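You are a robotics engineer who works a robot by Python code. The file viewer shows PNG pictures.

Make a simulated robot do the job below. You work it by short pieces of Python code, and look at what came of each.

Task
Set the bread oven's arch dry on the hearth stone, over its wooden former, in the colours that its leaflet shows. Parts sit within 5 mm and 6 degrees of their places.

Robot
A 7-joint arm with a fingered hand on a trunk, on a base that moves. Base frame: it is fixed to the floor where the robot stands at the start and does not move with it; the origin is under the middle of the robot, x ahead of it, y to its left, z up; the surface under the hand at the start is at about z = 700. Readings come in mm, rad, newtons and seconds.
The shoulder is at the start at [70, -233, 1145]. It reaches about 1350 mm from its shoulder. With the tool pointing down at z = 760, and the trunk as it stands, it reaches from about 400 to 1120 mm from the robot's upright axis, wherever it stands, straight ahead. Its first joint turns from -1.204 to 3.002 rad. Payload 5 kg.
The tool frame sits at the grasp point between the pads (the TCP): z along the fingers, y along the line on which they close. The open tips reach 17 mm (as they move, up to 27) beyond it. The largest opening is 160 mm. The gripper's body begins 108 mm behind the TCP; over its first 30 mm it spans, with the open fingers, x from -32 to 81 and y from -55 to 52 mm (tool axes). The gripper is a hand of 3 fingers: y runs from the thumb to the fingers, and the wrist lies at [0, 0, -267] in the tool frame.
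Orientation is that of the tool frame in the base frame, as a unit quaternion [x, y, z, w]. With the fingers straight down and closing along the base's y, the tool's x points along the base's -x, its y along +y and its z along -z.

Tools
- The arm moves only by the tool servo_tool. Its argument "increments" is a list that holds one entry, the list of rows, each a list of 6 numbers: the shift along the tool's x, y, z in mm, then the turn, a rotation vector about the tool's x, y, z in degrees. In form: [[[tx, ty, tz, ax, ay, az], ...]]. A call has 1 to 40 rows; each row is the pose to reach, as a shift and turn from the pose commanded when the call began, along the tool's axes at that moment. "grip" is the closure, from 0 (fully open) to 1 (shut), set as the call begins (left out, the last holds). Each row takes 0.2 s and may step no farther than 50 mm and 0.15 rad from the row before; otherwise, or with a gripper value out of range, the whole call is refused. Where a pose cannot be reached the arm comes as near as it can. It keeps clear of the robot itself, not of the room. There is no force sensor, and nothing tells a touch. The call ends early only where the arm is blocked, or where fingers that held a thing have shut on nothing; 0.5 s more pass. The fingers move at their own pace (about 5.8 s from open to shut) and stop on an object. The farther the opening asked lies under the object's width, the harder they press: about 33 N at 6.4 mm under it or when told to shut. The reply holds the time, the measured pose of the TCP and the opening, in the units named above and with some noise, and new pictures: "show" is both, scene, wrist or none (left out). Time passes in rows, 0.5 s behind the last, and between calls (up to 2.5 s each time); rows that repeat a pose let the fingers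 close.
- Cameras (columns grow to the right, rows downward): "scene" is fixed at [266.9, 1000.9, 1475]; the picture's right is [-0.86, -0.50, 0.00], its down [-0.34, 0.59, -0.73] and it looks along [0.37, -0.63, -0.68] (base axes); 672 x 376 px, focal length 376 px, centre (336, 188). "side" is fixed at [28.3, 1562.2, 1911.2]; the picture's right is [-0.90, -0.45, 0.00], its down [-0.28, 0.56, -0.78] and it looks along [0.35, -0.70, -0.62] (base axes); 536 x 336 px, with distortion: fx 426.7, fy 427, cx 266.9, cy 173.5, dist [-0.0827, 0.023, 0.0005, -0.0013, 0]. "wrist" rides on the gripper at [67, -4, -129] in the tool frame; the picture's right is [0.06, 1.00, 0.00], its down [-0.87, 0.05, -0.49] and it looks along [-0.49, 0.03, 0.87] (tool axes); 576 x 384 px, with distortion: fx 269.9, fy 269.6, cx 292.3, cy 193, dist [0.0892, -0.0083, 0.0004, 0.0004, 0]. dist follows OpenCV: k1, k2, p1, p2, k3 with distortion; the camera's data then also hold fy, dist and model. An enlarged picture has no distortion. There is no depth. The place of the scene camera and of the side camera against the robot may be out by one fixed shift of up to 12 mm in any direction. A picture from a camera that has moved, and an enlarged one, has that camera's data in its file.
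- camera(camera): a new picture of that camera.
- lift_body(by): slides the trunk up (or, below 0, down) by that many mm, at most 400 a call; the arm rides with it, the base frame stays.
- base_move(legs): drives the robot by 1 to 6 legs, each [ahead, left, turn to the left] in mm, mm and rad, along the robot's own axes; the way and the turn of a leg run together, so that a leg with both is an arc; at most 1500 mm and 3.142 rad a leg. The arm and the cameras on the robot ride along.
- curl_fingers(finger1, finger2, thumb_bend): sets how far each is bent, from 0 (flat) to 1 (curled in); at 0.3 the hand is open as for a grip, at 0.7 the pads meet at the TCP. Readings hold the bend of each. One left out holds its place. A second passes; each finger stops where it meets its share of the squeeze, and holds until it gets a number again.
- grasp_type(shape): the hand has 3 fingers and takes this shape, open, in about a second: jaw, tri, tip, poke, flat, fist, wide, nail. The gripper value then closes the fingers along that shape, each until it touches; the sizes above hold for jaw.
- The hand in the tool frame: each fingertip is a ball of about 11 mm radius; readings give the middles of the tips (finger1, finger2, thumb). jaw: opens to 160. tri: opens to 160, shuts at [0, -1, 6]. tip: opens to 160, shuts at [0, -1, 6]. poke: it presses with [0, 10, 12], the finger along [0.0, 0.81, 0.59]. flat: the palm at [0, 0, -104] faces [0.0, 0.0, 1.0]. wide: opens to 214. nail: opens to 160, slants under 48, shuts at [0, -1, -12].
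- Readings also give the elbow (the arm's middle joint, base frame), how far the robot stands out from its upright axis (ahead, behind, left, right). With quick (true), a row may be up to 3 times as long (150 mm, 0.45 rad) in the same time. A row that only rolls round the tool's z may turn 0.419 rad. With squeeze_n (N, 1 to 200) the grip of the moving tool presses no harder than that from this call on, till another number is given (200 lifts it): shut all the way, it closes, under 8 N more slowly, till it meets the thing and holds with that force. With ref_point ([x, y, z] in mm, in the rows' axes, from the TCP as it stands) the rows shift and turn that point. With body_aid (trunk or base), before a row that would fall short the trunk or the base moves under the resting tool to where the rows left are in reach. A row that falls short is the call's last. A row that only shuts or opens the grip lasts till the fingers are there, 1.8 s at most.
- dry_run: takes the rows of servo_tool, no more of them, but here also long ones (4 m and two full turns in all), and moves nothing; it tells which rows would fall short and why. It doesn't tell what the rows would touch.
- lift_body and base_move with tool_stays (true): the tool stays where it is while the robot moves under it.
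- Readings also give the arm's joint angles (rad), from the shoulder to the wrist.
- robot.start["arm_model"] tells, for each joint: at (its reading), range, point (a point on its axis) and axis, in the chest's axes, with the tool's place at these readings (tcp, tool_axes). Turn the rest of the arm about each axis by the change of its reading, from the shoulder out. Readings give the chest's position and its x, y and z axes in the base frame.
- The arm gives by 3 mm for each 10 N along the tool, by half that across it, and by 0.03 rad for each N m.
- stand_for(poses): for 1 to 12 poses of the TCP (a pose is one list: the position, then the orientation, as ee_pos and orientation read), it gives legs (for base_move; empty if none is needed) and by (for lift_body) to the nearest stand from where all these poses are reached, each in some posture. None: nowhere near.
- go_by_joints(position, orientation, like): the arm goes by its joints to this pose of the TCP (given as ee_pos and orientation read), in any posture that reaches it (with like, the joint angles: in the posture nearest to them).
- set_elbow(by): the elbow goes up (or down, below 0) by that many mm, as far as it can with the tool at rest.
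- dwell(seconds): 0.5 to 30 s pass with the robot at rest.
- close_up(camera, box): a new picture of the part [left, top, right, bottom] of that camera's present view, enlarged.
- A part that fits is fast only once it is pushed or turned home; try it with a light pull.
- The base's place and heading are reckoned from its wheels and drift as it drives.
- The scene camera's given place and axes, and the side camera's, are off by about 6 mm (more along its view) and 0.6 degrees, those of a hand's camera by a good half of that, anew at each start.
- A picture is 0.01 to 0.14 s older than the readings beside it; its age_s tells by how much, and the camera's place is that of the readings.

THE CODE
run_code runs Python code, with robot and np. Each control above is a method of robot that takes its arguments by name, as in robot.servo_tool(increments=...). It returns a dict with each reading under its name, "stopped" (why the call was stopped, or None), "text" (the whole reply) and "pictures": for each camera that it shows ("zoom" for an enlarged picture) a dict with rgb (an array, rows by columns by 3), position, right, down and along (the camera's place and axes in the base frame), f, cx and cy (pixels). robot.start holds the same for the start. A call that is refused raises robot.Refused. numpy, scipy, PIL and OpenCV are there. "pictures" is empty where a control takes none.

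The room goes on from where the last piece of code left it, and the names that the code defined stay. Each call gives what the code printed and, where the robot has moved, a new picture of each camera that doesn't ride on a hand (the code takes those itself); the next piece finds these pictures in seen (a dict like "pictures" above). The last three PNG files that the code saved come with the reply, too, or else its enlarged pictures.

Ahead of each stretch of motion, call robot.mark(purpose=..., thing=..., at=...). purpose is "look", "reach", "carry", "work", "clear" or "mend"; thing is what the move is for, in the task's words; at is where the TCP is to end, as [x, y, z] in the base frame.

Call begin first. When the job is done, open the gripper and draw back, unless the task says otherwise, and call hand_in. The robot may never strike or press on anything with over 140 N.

Request:
begin()

```text
The code runs in /workdir/runs/start0.
t: 0.0
ee_pos: [694.5, -112.8, 965.5]
orientation: [0.0, 1.0, 0.0, -0.001]
gripper_width: 159.9
shape: jaw
bend: [0.3, 0.3, 0.3]
fingertips: [[15.2, 89.7, 7.0], [-15.1, 90.5, 6.5], [-0.5, -92.4, 5.2]]
joint angles: [2.025, 0.567, -1.789, 1.95, -1.463, 0.361, 1.361]
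elbow: [516.0, -504.3, 1356.5]
trunk travel left (down, up): [-535.0, 405.0]
robot x, y, heading: [-0.2, -2.1, 0.004]
stands out: [749.0, 280.0, 280.0, 593.0]
chest position: [5.2, -3.8, 1144.6]
chest axes: [[1.0, 0.0, -0.0045], [0.0, 1.0, 0.0033], [0.0045, -0.0033, 1.0]]
at 0 s; pictures: scene, side
```

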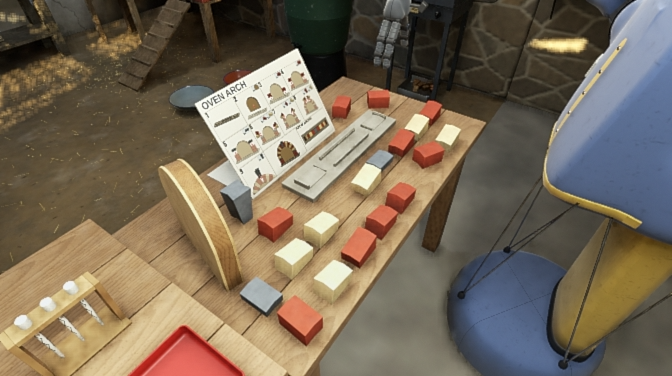

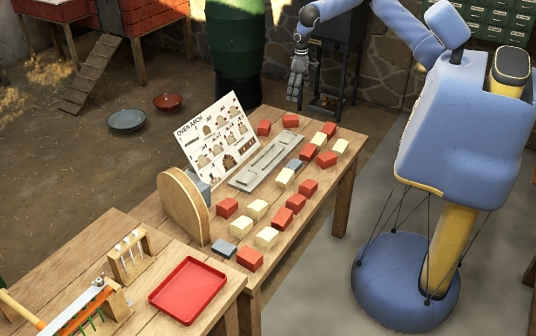

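```python
from PIL import Image
import cv2
def save(p,name):
    Image.fromarray(np.asarray(p['rgb']).astype(np.uint8)).save(name)
r=robot.close_up(camera='scene',box=[185,40,345,200]); save(r['pictures']['zoom'],'a.png')
print({k:v for k,v in r['pictures']['zoom'].items() if k!='rgb'}, r['pictures']['zoom']['rgb'].shape)
r=robot.camera(camera='wrist'); save(r['pictures']['wrist'],'b.png')
print(r['text'])
print(robot.start.keys())
print(robot.start['arm_model'])
```

```text
{'position': array([ 266.9, 1000.9, 1475. ]), 'right': array([-0.8637, -0.504 ,  0.    ]), 'down': array([-0.3425,  0.587 , -0.7336]), 'along': array([ 0.3697, -0.6336, -0.6796]), 'f': 883.9, 'cx': 502.9, 'cy': 347.8, 'age_s': 0.042} (376, 672, 3)
taken
dict_keys(['stopped', 'text', 't', 'ee_pos', 'orientation', 'gripper_width', 'shape', 'bend', 'fingertips', 'joint angles', 'elbow', 'trunk travel left (down, up)', 'robot x, y, heading', 'stands out', 'chest position', 'chest axes', 'pictures', 'arm_model'])
{'at': [2.02423, 0.56653, -1.78809, 1.94953, -1.46189, 0.36093, 1.36136], 'range': [[-1.15192, 2.96706], [-0.40143, 2.56563], [-2.56563, 2.56563], [0.03491, 2.51327], [-1.46608, 1.46608], [-2.00713, 2.00713], [-3.00197, 3.00197]], 'point': [[64.8, -141.5, 1.3], [64.8, -229.4, 1.6], [192.3, -319.6, 64.8], [511.2, -499.1, 213.4], [649.7, -97.6, 182.3], [682.9, -105.0, 94.4], [683.4, -105.4, 39.4]], 'axis': [[0.0, -1.0, 0.0033], [0.4421, -0.003, -0.897], [0.7568, -0.5355, 0.3748], [-0.3279, 0.185, 0.9264], [0.9122, -0.1929, 0.3614], [0.2084, 0.978, -0.0042], [0.0079, -0.0059, -1.0]], 'slides': [False, False, False, False, False, False, False], 'tcp': [685.0, -106.6, -172.3], 'tool_axes': [[-1.0, 0.0004, -0.0079], [0.0005, 1.0, -0.0059], [0.0079, -0.0059, -1.0]]}
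at 0 s; pictures: a.png, b.png
```

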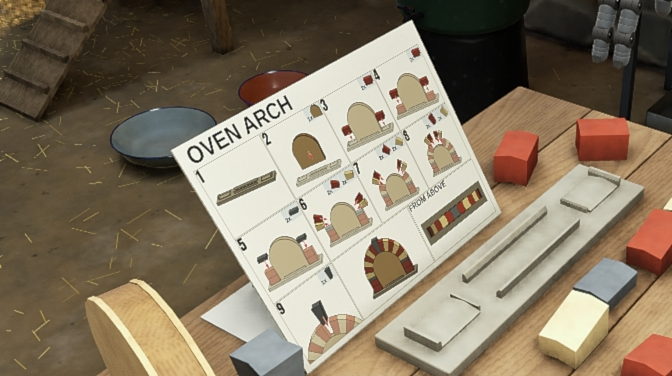

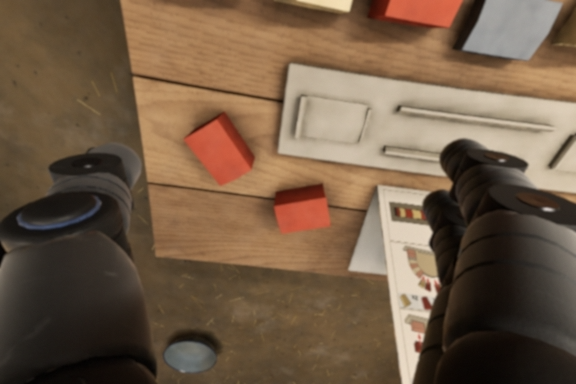

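```python
def zoom(cam,box,name=None,scale=1):
    r=robot.close_up(camera=cam,box=box); p=r['pictures']['zoom']
    if name:
        im=Image.fromarray(np.asarray(p['rgb']).astype(np.uint8))
        if scale!=1: im=im.resize((int(im.width*scale),int(im.height*scale)),Image.LANCZOS)
        im.save(name)
    return p
z1=zoom('scene',[195,70,305,132],'a.png',2)
z2=zoom('scene',[240,55,350,117],'b.png',2)
z3=zoom('scene',[215,105,325,167],'c.png',2)
```

```text
at 0 s; pictures: a.png, b.png, c.png
```

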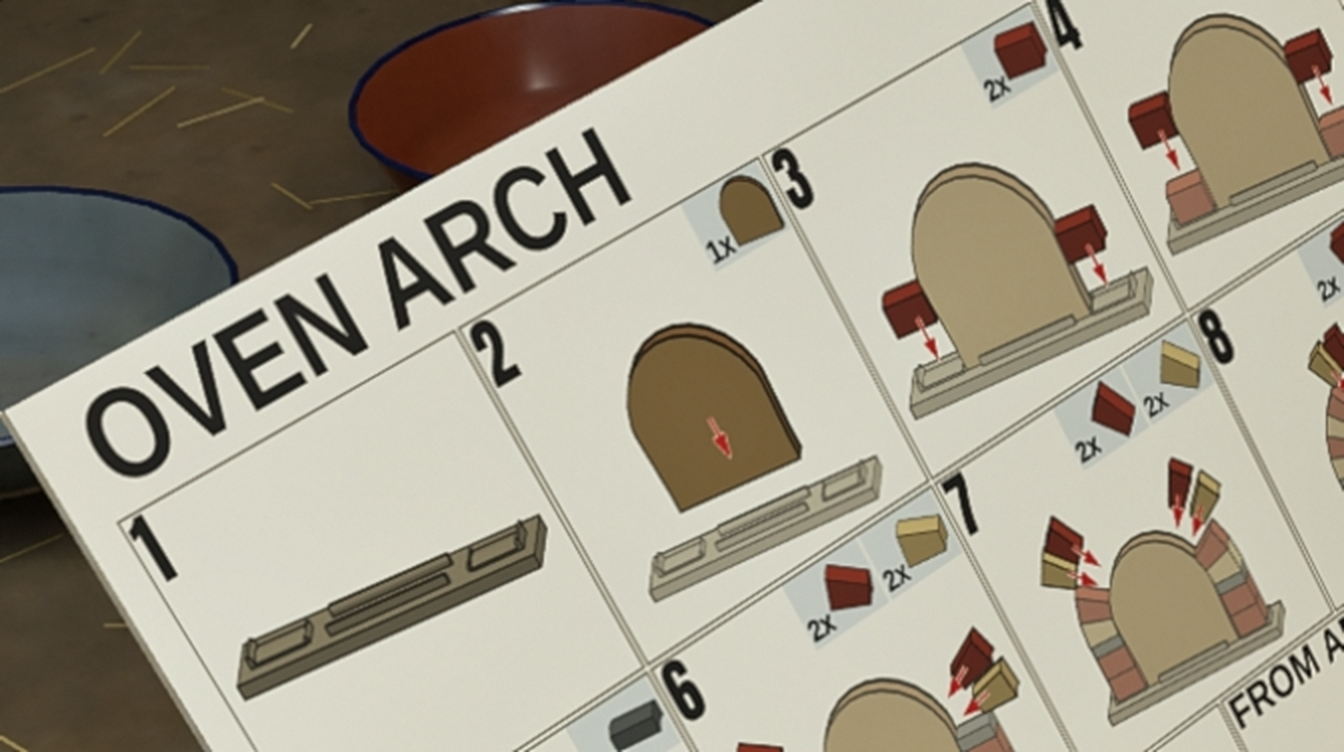

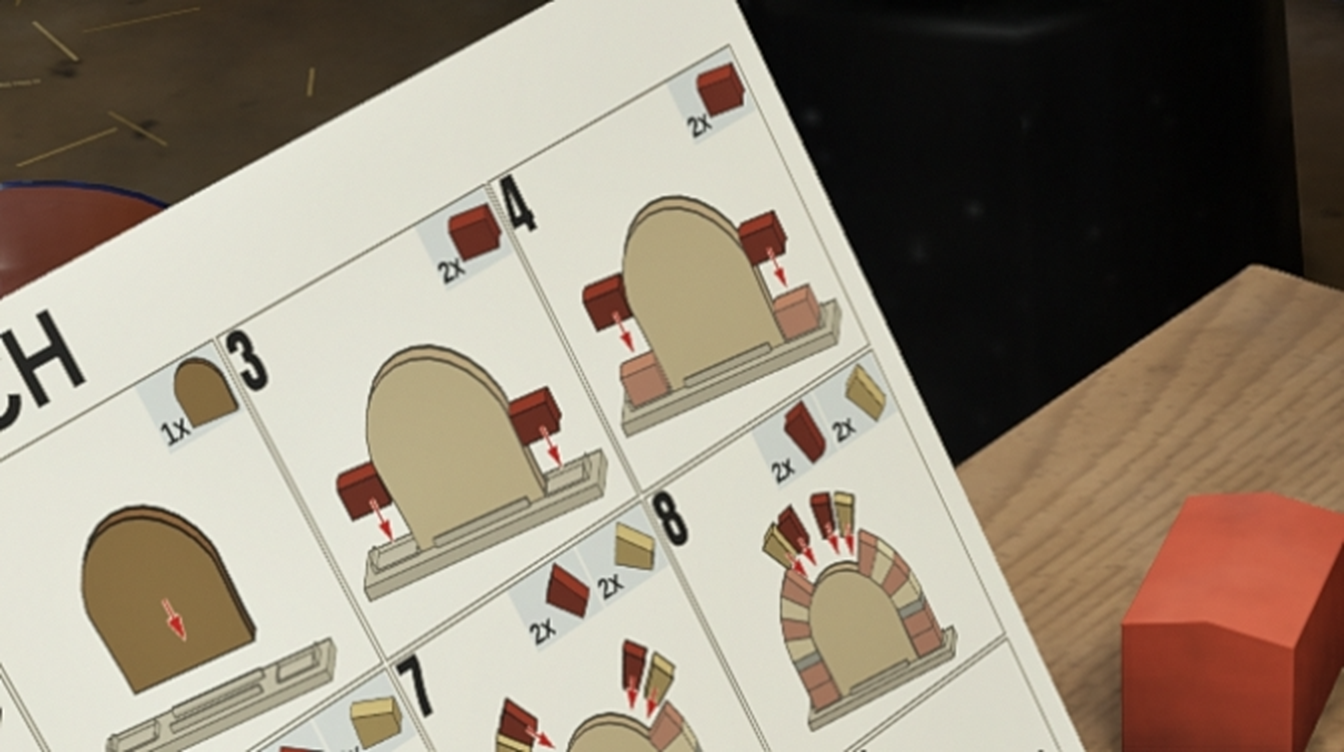

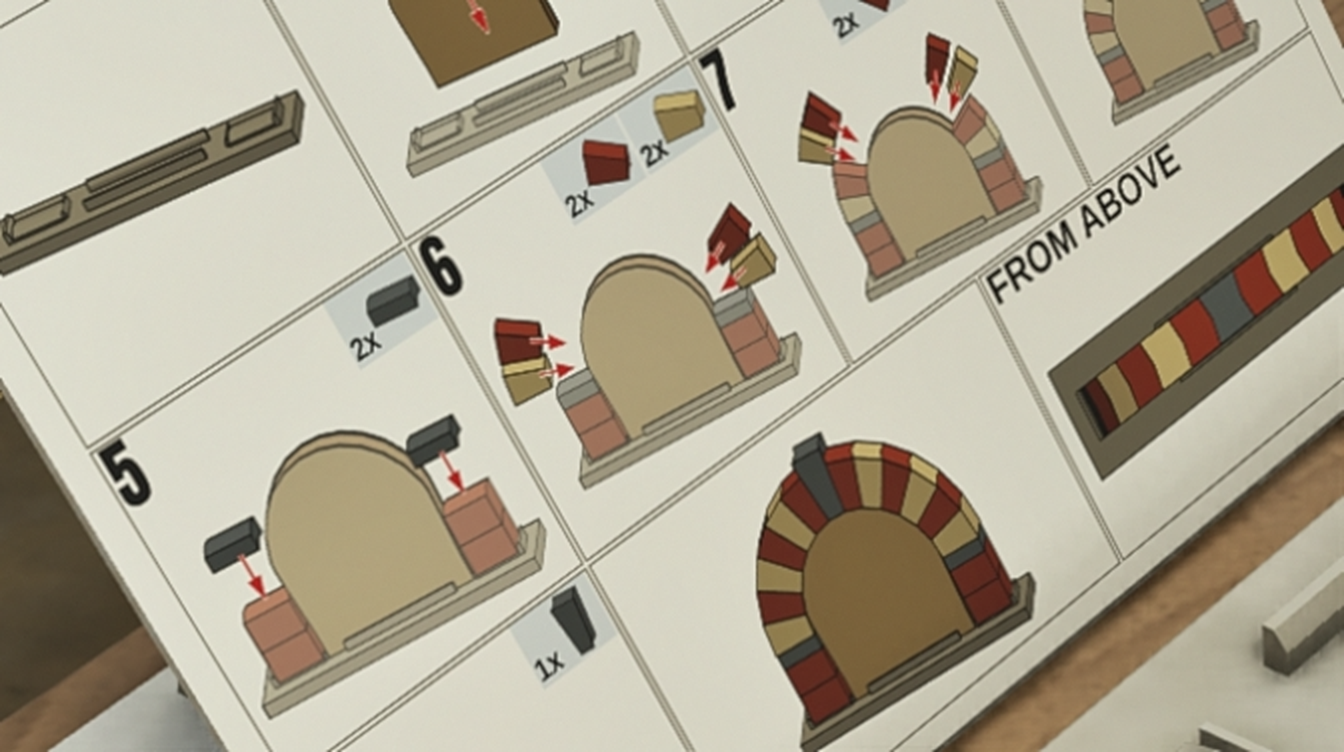

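```python
z1=zoom('scene',[230,135,340,197],'a.png',2)
z2=zoom('scene',[320,80,480,170],'b.png',2)
z3=zoom('scene',[290,130,450,220],'c.png',2)
```

```text
at 0 s; pictures: a.png, b.png, c.png
```

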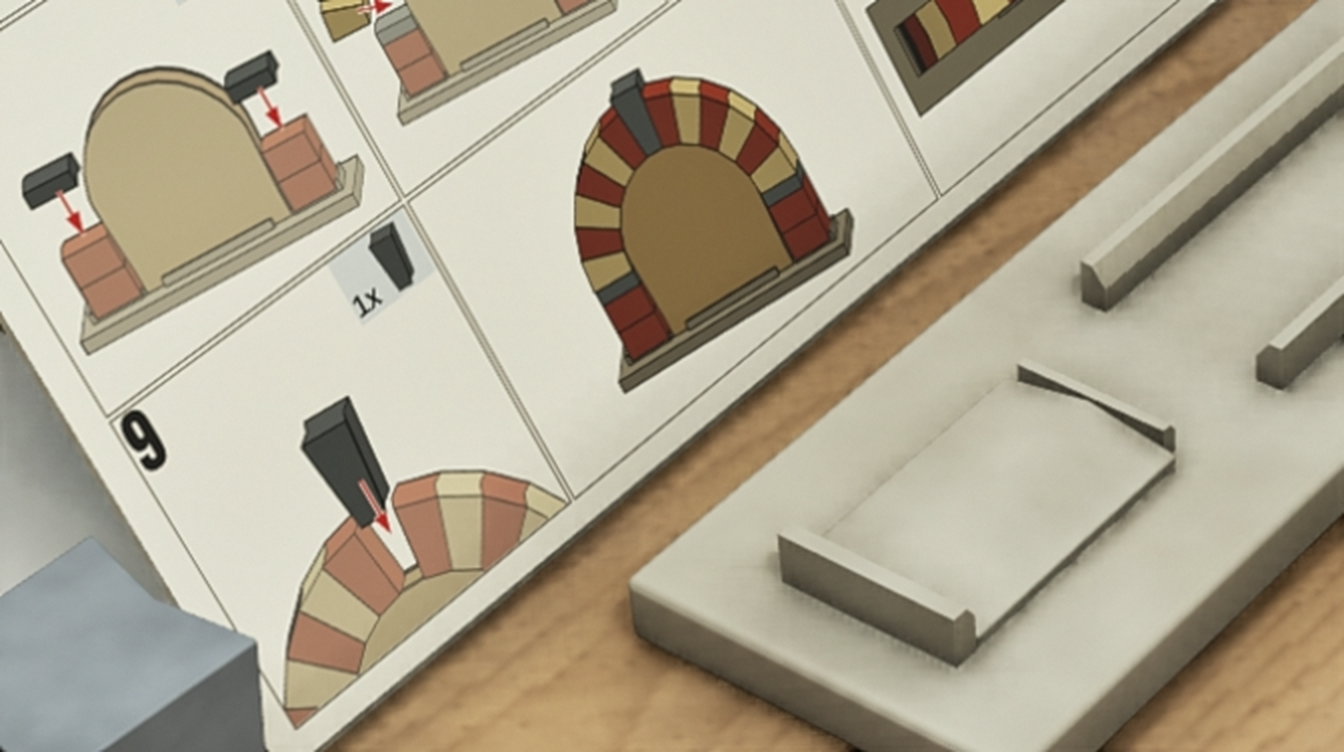

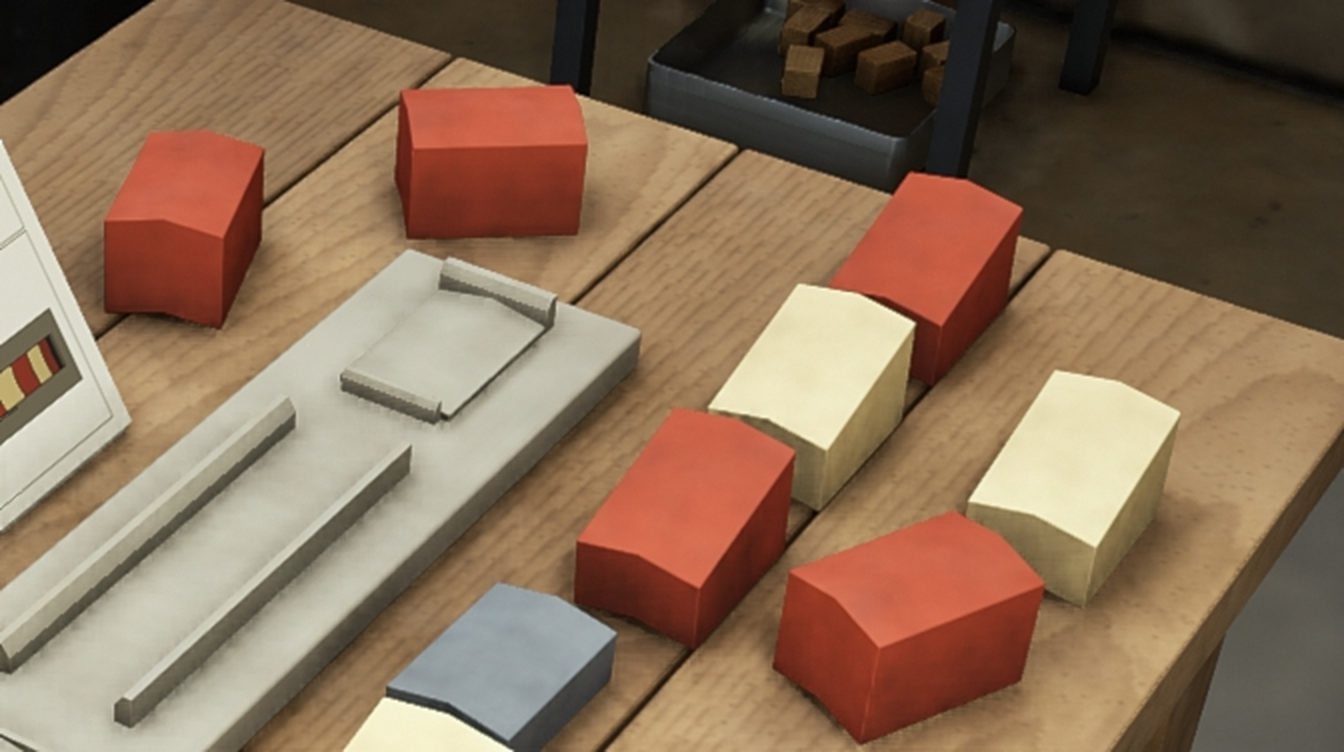

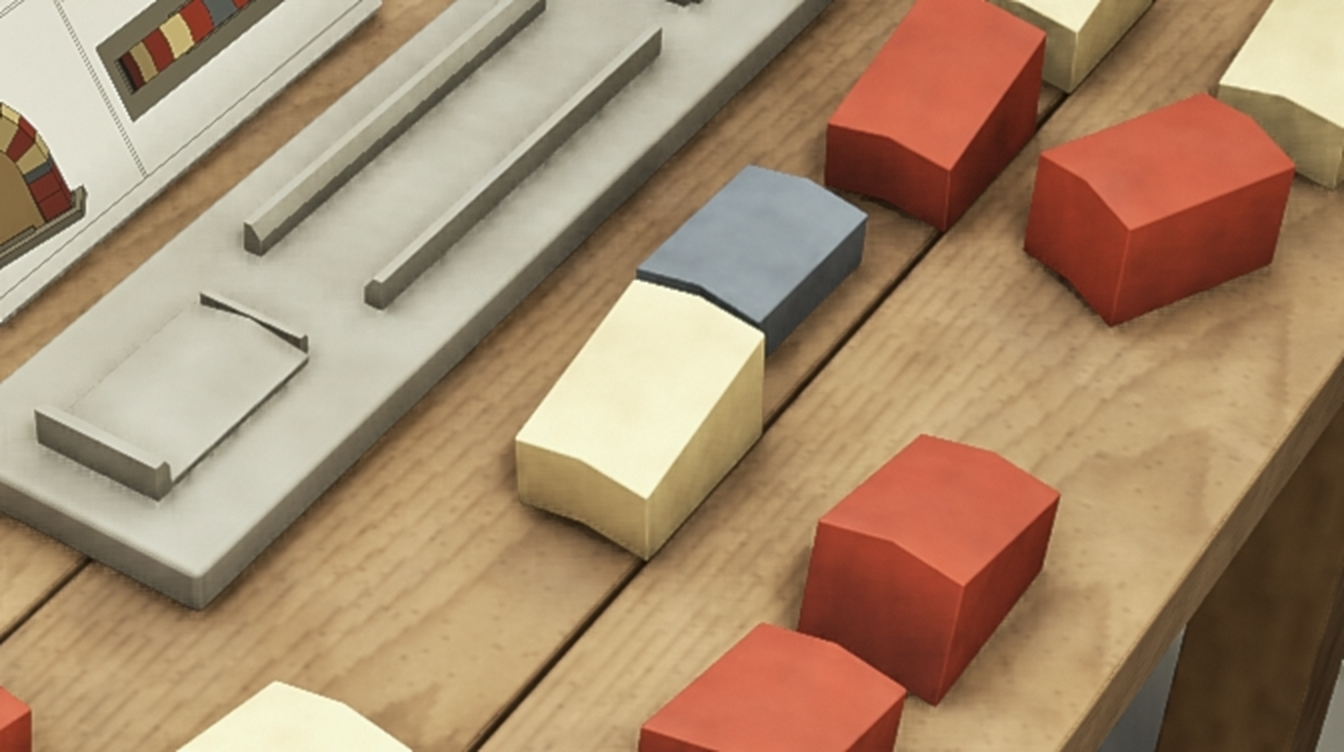

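```python
z1=zoom('scene',[245,190,405,280],'a.png',2)
z2=zoom('scene',[220,255,380,345],'b.png',2)
z3=zoom('scene',[90,150,350,296],'c.png',2)
```

```text
at 0 s; pictures: a.png, b.png, c.png
```

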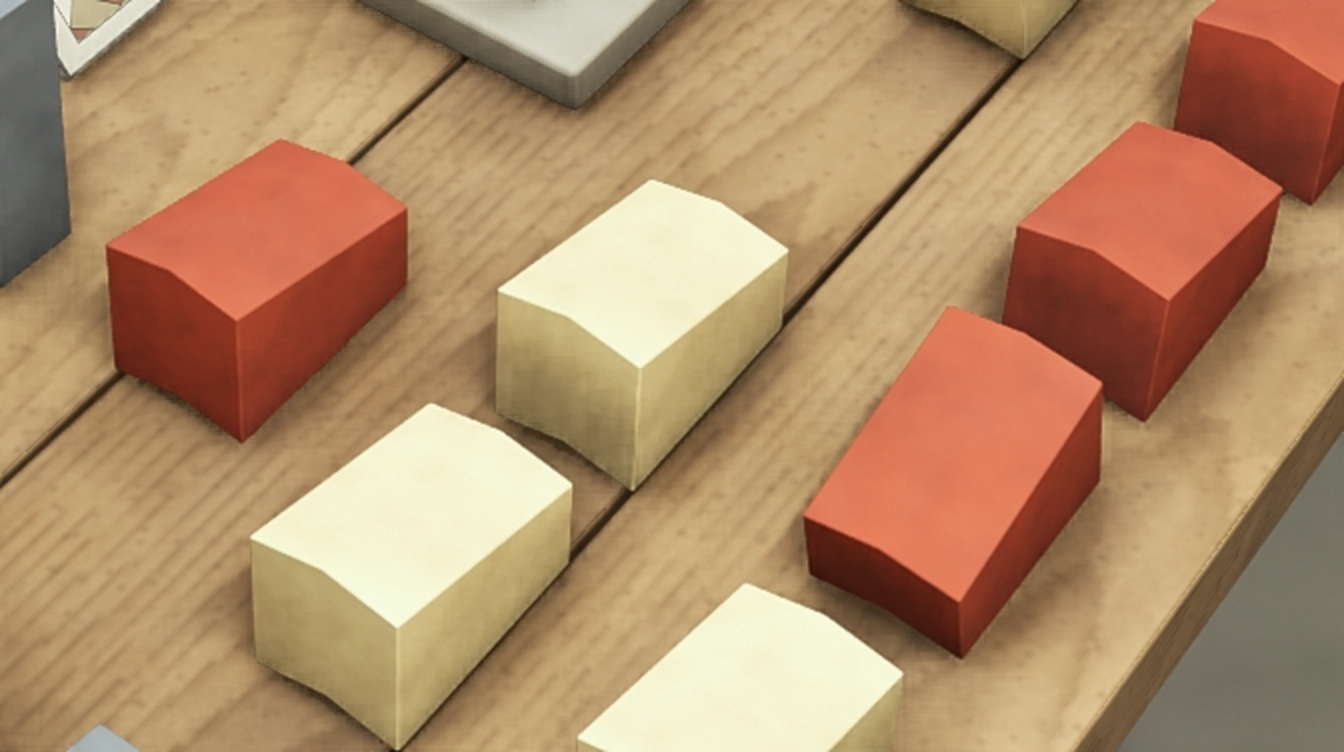

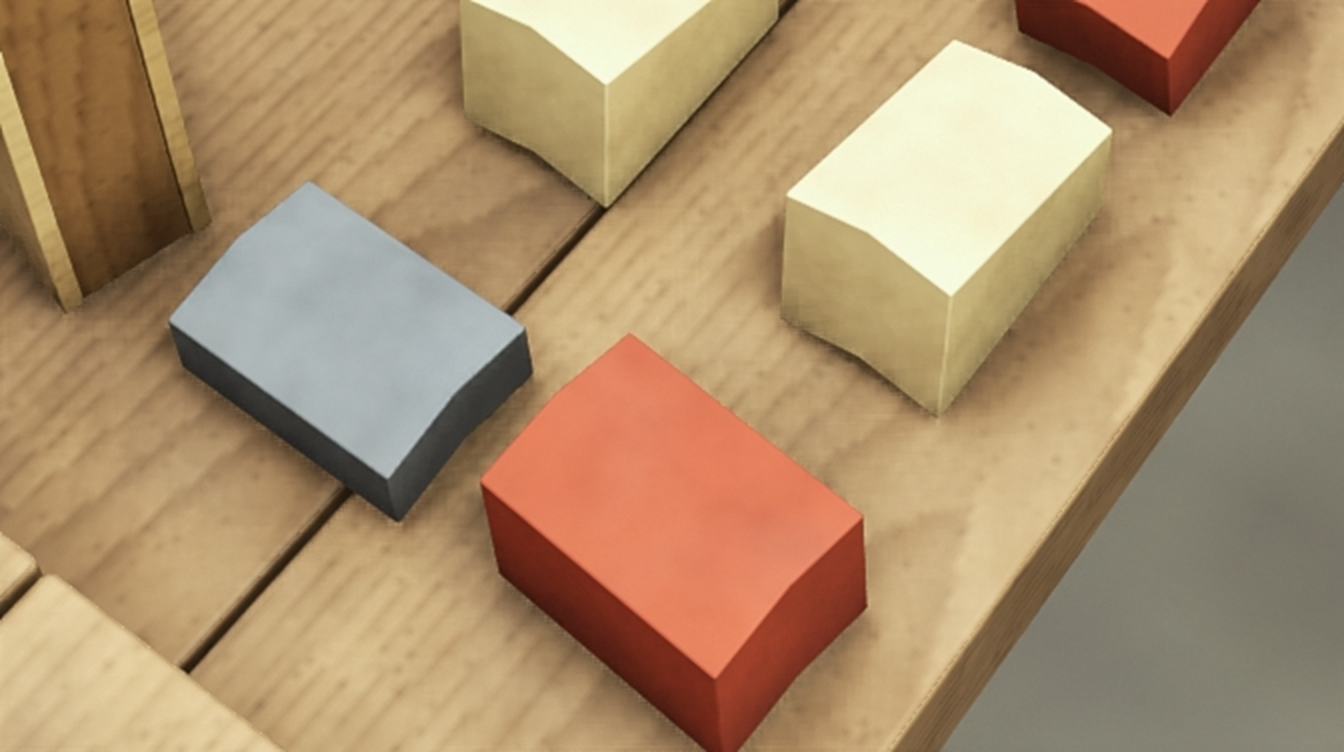

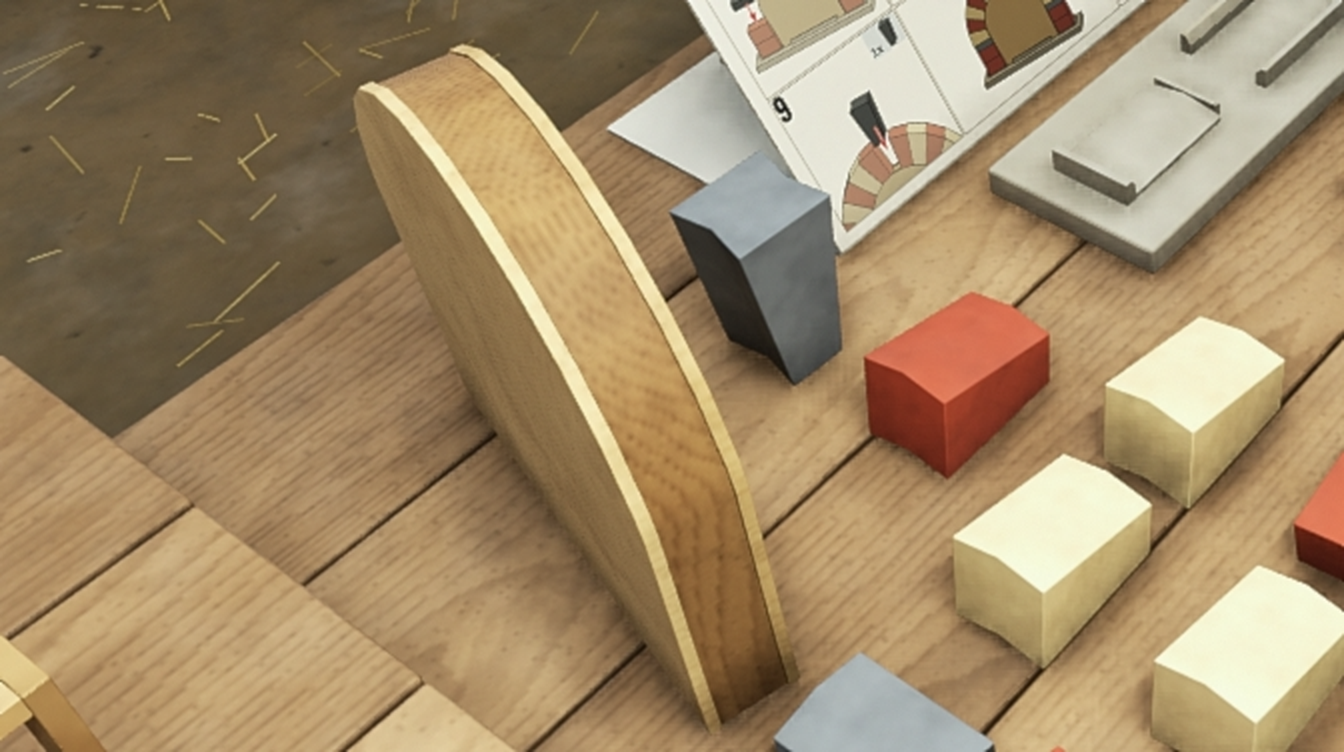

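```python
import time, pickle
from scipy.spatial.transform import Rotation as Rot
from scipy.optimize import least_squares
SZ={'scene':(672,376),'side':(536,336),'wrist':(576,384)}
def mosaic(cam,box,k=6):
    W,H=SZ[cam]; tw,th=W/k,H/k
    x0,y0,x1,y1=box
    nx=max(1,int(np.ceil((x1-x0-tw)/(tw*0.88)))+1); ny=max(1,int(np.ceil((y1-y0-th)/(th*0.88)))+1)
    tiles=[]
    for yy in np.linspace(y0,max(y0,y1-th),ny):
        for xx in np.linspace(x0,max(x0,x1-tw),nx):
            xx=min(xx,W-tw); yy=min(yy,H-th)
            tiles.append(robot.close_up(camera=cam,box=[float(xx),float(yy),float(xx+tw),float(yy+th)])['pictures']['zoom'])
    f=np.median([t['f'] for t in tiles])
    lo=np.min([[(0-t['cx'])/t['f'],(0-t['cy'])/t['f']] for t in tiles],0)*f
    hi=np.max([[(t['rgb'].shape[1]-t['cx'])/t['f'],(t['rgb'].shape[0]-t['cy'])/t['f']] for t in tiles],0)*f
    cx,cy=-lo; w,h=(hi-lo).astype(int)
    acc=np.zeros((h,w,3),np.float32); wt=np.zeros((h,w),np.float32)
    for t in tiles:
        s=f/t['f']; M=np.array([[s,0,cx-s*t['cx']],[0,s,cy-s*t['cy']]])
        im=np.asarray(t['rgb']).astype(np.float32); m=np.zeros(im.shape[:2],np.float32); m[1:-1,1:-1]=1
        m=np.minimum(cv2.distanceTransform(m.astype(np.uint8),cv2.DIST_L2,3),40).astype(np.float32)
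        acc+=cv2.warpAffine(im*m[...,None],M,(w,h)); wt+=cv2.warpAffine(m,M,(w,h))
    out=dict(tiles[0]); out.update(rgb=(acc/np.maximum(wt,1e-6)[...,None]).clip(0,255).astype(np.uint8),f=f,cx=cx,cy=cy,cam=cam)
    for kk in ['position','right','down','along']: out[kk]=np.mean([t[kk] for t in tiles],0)
    out['tiles']=[{k:v for k,v in t.items() if k!='rgb'} for t in tiles]
    return out
t0=time.time()
MS=mosaic('scene',[140,40,500,360]); print(time.time()-t0, MS['rgb'].shape)
MD=mosaic('side',[140,40,380,290]); print(time.time()-t0, MD['rgb'].shape)
MW=mosaic('wrist',[0,0,576,384],3); print(time.time()-t0, MW['rgb'].shape)
for M in (MS,MD,MW):
    for t in M['tiles'][:3]: print(t)
save(MS,'a.png');save(MD,'b.png');save(MW,'c.png')
print({k:v for k,v in robot.start['pictures']['scene'].items() if k!='rgb'})
```

```text
15.66115951538086 (1919, 2159, 3)
26.82514214515686 (1484, 1441, 3)
36.64305782318115 (1140, 1685, 3)
{'position': array([ 266.9, 1000.9, 1475. ]), 'right': array([-0.8637, -0.504 ,  0.    ]), 'down': array([-0.3425,  0.587 , -0.7336]), 'along': array([ 0.3697, -0.6336, -0.6796]), 'f': 2255.7, 'cx': 1175.6, 'cy': 887.5, 'age_s': 0.042}
{'position': array([ 266.9, 1000.9, 1475. ]), 'right': array([-0.8637, -0.504 ,  0.    ]), 'down': array([-0.3425,  0.587 , -0.7336]), 'along': array([ 0.3697, -0.6336, -0.6796]), 'f': 2255.7, 'cx': 679.6, 'cy': 887.5, 'age_s': 0.042}
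{'position': array([ 266.9, 1000.9, 1475. ]), 'right': array([-0.8637, -0.504 ,  0.    ]), 'down': array([-0.3425,  0.587 , -0.7336]), 'along': array([ 0.3697, -0.6336, -0.6796]), 'f': 2255.7, 'cx': 184.3, 'cy': 887.5, 'age_s': 0.042}
{'position': array([  28.3, 1562.2, 1911.2]), 'right': array([-0.8952, -0.4456,  0.    ]), 'down': array([-0.2773,  0.557 , -0.7828]), 'along': array([ 0.3489, -0.7008, -0.6222]), 'f': 2451.9, 'cx': 746.1, 'cy': 778.0, 'age_s': 0.04}
{'position': array([  28.3, 1562.2, 1911.2]), 'right': array([-0.8952, -0.4456,  0.    ]), 'down': array([-0.2773,  0.557 , -0.7828]), 'along': array([ 0.3489, -0.7008, -0.6222]), 'f': 2485.7, 'cx': 308.1, 'cy': 784.1, 'age_s': 0.04}
{'position': array([  28.3, 1562.2, 1911.2]), 'right': array([-0.8952, -0.4456,  0.    ]), 'down': array([-0.2773,  0.557 , -0.7828]), 'along': array([ 0.3489, -0.7008, -0.6222]), 'f': 2451.9, 'cx': -130.9, 'cy': 778.0, 'age_s': 0.04}
{'position': array([ 625.9, -116.6, 1094.5]), 'right': array([-6.30e-02,  9.98e-01,  3.00e-04]), 'down': array([0.8705, 0.0549, 0.4891]), 'along': array([ 0.4881,  0.0311, -0.8722]), 'f': 835.7, 'cx': 853.8, 'cy': 570.2, 'age_s': 0.041}
{'position': array([ 625.9, -116.6, 1094.5]), 'right': array([-6.30e-02,  9.98e-01,  3.00e-04]), 'down': array([0.8705, 0.0549, 0.4891]), 'along': array([ 0.4881,  0.0311, -0.8722]), 'f': 833.8, 'cx': 490.9, 'cy': 576.0, 'age_s': 0.041}
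{'position': array([ 625.9, -116.6, 1094.5]), 'right': array([-6.30e-02,  9.98e-01,  3.00e-04]), 'down': array([0.8705, 0.0549, 0.4891]), 'along': array([ 0.4881,  0.0311, -0.8722]), 'f': 831.7, 'cx': 111.1, 'cy': 574.9, 'age_s': 0.041}
{'position': array([ 266.9, 1000.9, 1475. ]), 'right': array([-0.8637, -0.504 ,  0.    ]), 'down': array([-0.3425,  0.587 , -0.7336]), 'along': array([ 0.3697, -0.6336, -0.6796]), 'f': 376.1, 'cx': 336.0, 'cy': 188.0, 'age_s': 0.042}
at 0 s; pictures: b.png, c.png
```

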